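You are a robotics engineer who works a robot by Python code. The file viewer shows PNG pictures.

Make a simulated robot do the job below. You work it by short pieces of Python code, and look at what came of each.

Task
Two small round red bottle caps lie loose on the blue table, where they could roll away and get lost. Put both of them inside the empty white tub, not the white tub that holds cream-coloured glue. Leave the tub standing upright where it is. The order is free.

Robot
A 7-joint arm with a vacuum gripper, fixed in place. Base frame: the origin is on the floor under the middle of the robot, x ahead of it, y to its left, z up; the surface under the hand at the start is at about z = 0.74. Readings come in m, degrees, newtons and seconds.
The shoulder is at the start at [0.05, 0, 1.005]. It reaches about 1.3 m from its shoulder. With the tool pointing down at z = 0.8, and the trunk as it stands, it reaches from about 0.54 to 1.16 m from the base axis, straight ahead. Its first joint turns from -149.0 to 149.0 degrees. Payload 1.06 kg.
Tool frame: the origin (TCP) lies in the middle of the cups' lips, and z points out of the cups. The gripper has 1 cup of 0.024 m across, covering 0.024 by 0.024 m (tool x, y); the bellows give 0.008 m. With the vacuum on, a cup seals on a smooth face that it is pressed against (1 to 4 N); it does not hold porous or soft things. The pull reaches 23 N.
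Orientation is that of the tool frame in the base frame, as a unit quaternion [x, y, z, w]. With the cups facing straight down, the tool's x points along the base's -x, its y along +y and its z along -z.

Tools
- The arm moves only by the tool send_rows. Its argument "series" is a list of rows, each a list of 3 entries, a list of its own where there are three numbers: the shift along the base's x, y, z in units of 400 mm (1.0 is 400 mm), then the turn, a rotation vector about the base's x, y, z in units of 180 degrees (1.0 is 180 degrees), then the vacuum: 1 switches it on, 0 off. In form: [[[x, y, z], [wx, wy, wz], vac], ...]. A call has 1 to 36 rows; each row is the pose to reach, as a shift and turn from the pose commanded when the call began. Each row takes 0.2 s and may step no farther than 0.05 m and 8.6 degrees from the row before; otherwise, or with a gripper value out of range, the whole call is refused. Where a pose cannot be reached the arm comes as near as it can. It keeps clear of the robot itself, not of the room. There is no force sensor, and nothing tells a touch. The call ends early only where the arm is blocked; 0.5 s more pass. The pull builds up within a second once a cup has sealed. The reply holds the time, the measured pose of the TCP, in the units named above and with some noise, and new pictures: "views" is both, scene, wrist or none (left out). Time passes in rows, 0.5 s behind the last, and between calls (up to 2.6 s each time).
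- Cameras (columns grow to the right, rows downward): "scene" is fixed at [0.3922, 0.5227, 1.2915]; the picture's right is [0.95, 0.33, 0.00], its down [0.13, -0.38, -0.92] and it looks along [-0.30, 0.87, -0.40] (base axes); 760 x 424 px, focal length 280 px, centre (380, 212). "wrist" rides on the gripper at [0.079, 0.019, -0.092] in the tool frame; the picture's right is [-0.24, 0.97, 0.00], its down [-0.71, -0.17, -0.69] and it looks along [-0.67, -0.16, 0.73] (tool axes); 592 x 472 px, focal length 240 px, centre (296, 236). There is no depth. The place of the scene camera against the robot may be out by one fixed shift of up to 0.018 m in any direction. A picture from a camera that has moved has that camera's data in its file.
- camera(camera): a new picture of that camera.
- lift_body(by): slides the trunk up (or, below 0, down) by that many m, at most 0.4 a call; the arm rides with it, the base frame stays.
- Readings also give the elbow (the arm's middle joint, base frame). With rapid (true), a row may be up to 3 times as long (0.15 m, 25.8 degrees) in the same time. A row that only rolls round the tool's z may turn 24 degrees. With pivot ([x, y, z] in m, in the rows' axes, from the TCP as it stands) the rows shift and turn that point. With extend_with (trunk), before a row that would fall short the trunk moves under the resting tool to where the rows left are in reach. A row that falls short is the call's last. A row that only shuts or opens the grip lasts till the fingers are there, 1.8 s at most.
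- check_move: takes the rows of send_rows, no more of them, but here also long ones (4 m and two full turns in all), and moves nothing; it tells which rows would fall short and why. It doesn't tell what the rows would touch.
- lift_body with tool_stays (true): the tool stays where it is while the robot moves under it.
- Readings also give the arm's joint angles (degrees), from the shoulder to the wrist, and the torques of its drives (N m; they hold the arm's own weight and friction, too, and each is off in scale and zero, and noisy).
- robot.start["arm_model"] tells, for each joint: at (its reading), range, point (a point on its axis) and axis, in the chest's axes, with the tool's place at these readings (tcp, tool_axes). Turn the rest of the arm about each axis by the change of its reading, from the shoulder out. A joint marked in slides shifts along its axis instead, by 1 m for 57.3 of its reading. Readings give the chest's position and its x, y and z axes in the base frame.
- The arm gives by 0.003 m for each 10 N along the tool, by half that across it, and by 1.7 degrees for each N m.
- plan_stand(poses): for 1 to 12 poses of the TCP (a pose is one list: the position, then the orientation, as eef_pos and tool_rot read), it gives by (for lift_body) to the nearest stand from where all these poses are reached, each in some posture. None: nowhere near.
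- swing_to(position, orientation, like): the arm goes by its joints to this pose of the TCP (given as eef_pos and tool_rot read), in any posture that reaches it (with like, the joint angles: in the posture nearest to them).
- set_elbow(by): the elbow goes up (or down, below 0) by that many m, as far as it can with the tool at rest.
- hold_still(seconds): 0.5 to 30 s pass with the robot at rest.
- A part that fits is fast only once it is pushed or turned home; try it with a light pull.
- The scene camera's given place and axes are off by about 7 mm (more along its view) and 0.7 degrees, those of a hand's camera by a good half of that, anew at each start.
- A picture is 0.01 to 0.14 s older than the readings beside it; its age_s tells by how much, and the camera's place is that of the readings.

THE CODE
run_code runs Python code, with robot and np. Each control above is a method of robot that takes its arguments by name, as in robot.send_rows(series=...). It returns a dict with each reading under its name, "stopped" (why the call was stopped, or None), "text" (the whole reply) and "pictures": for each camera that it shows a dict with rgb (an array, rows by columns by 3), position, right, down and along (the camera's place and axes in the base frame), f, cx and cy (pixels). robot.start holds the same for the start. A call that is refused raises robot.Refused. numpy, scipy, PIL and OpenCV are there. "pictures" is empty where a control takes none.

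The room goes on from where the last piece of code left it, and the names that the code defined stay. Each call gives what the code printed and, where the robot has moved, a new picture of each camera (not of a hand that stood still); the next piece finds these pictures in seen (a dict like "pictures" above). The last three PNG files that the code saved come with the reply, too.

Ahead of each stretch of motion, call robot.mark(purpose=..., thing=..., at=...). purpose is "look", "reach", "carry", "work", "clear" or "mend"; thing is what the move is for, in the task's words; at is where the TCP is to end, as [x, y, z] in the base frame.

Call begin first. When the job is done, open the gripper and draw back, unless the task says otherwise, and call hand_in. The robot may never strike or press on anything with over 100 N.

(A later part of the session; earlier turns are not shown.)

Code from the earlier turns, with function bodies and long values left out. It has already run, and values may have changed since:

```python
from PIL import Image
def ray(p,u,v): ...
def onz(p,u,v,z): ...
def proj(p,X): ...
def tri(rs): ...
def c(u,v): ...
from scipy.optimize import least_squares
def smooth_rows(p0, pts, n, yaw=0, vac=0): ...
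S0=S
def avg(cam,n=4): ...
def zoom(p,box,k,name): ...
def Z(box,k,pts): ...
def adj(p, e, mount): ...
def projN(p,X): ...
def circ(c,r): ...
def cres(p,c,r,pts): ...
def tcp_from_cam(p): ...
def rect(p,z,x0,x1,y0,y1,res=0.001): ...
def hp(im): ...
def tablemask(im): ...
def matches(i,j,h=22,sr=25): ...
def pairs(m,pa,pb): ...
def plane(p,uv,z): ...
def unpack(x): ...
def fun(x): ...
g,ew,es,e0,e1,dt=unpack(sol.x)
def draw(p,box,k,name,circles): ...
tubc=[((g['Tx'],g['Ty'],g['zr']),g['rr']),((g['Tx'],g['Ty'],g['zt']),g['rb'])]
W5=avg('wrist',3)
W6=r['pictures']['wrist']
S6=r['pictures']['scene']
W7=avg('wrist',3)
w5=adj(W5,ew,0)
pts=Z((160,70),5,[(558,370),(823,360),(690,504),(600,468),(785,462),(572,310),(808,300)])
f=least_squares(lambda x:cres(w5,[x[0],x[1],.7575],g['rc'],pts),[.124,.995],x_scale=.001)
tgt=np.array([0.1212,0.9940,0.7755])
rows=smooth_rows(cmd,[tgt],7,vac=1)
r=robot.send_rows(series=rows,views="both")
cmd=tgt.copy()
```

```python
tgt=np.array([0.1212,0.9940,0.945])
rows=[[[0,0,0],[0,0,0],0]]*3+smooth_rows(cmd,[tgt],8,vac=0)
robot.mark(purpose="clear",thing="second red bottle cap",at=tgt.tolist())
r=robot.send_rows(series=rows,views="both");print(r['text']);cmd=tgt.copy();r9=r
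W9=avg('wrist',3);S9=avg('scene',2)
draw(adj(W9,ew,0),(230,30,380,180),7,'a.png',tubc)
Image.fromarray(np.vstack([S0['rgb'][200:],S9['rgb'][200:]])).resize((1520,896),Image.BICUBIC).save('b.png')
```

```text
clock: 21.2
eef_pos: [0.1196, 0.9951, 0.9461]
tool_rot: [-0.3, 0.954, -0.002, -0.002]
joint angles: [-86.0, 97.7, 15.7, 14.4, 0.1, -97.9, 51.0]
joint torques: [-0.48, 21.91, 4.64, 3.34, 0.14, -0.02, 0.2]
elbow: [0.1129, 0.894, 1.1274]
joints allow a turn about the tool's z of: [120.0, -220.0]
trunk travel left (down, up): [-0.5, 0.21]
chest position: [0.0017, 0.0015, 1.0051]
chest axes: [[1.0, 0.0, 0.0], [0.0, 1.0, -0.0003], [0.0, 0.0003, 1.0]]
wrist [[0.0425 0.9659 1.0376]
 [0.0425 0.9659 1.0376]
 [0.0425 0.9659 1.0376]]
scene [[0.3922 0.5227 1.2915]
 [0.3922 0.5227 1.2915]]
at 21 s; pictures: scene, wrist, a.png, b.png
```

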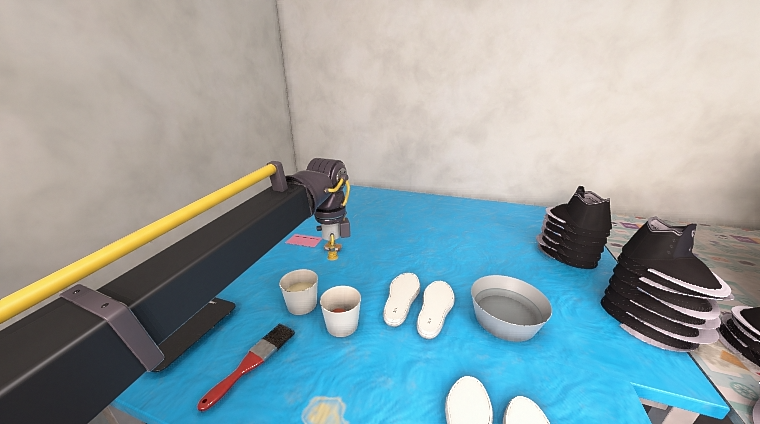

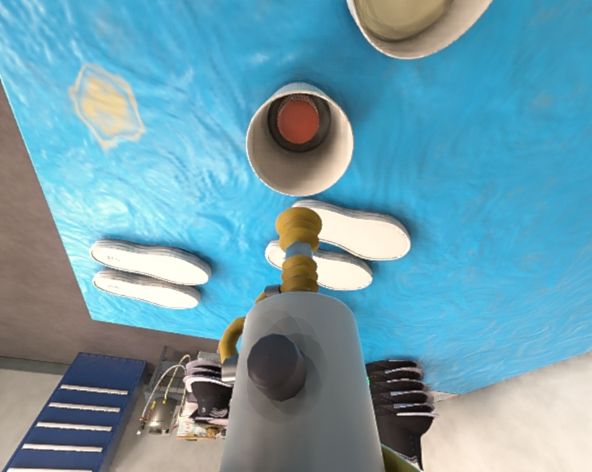

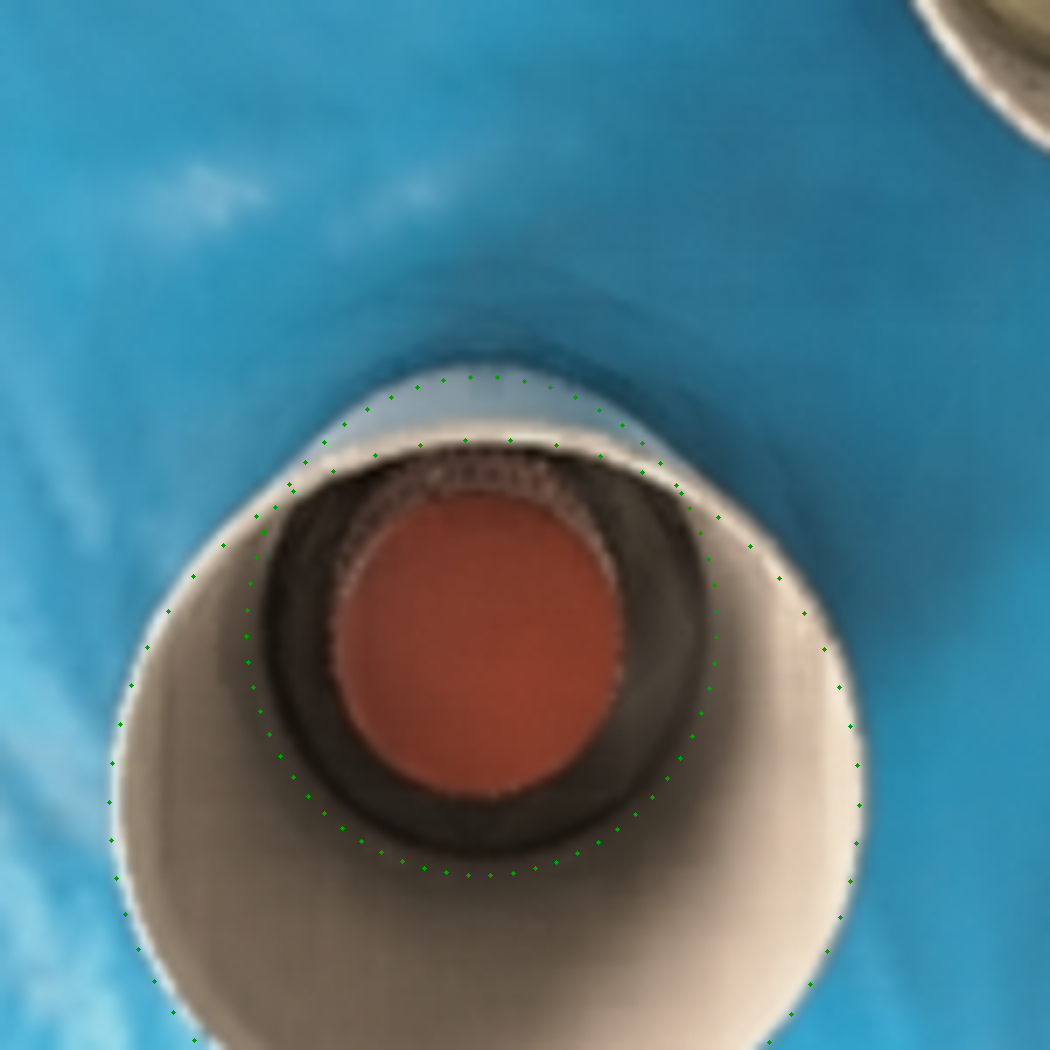

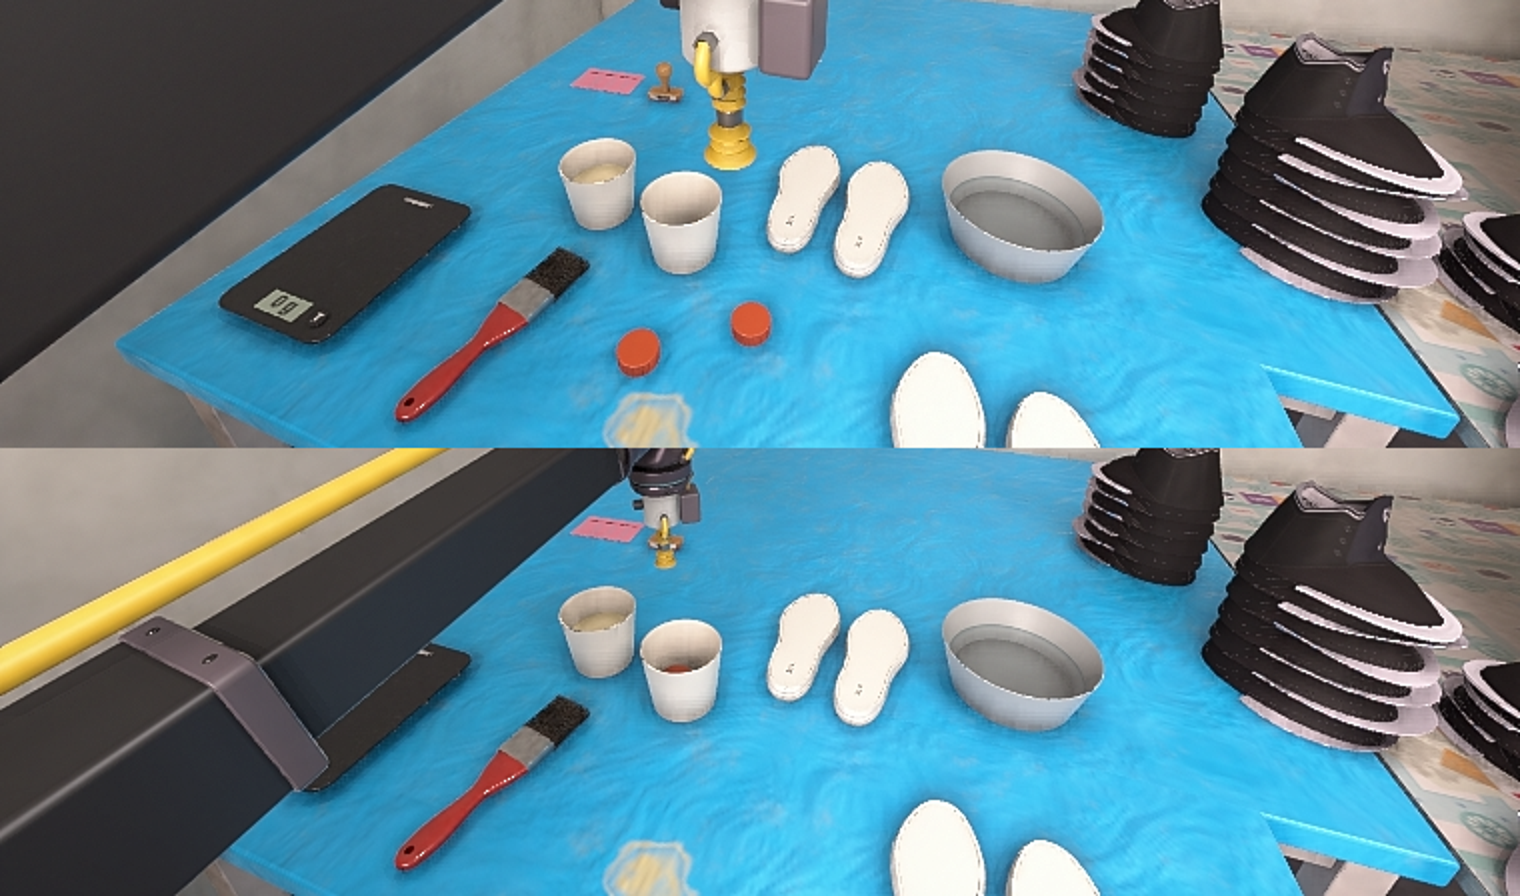

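Request:
hand_in()

```text
Handed in.
```

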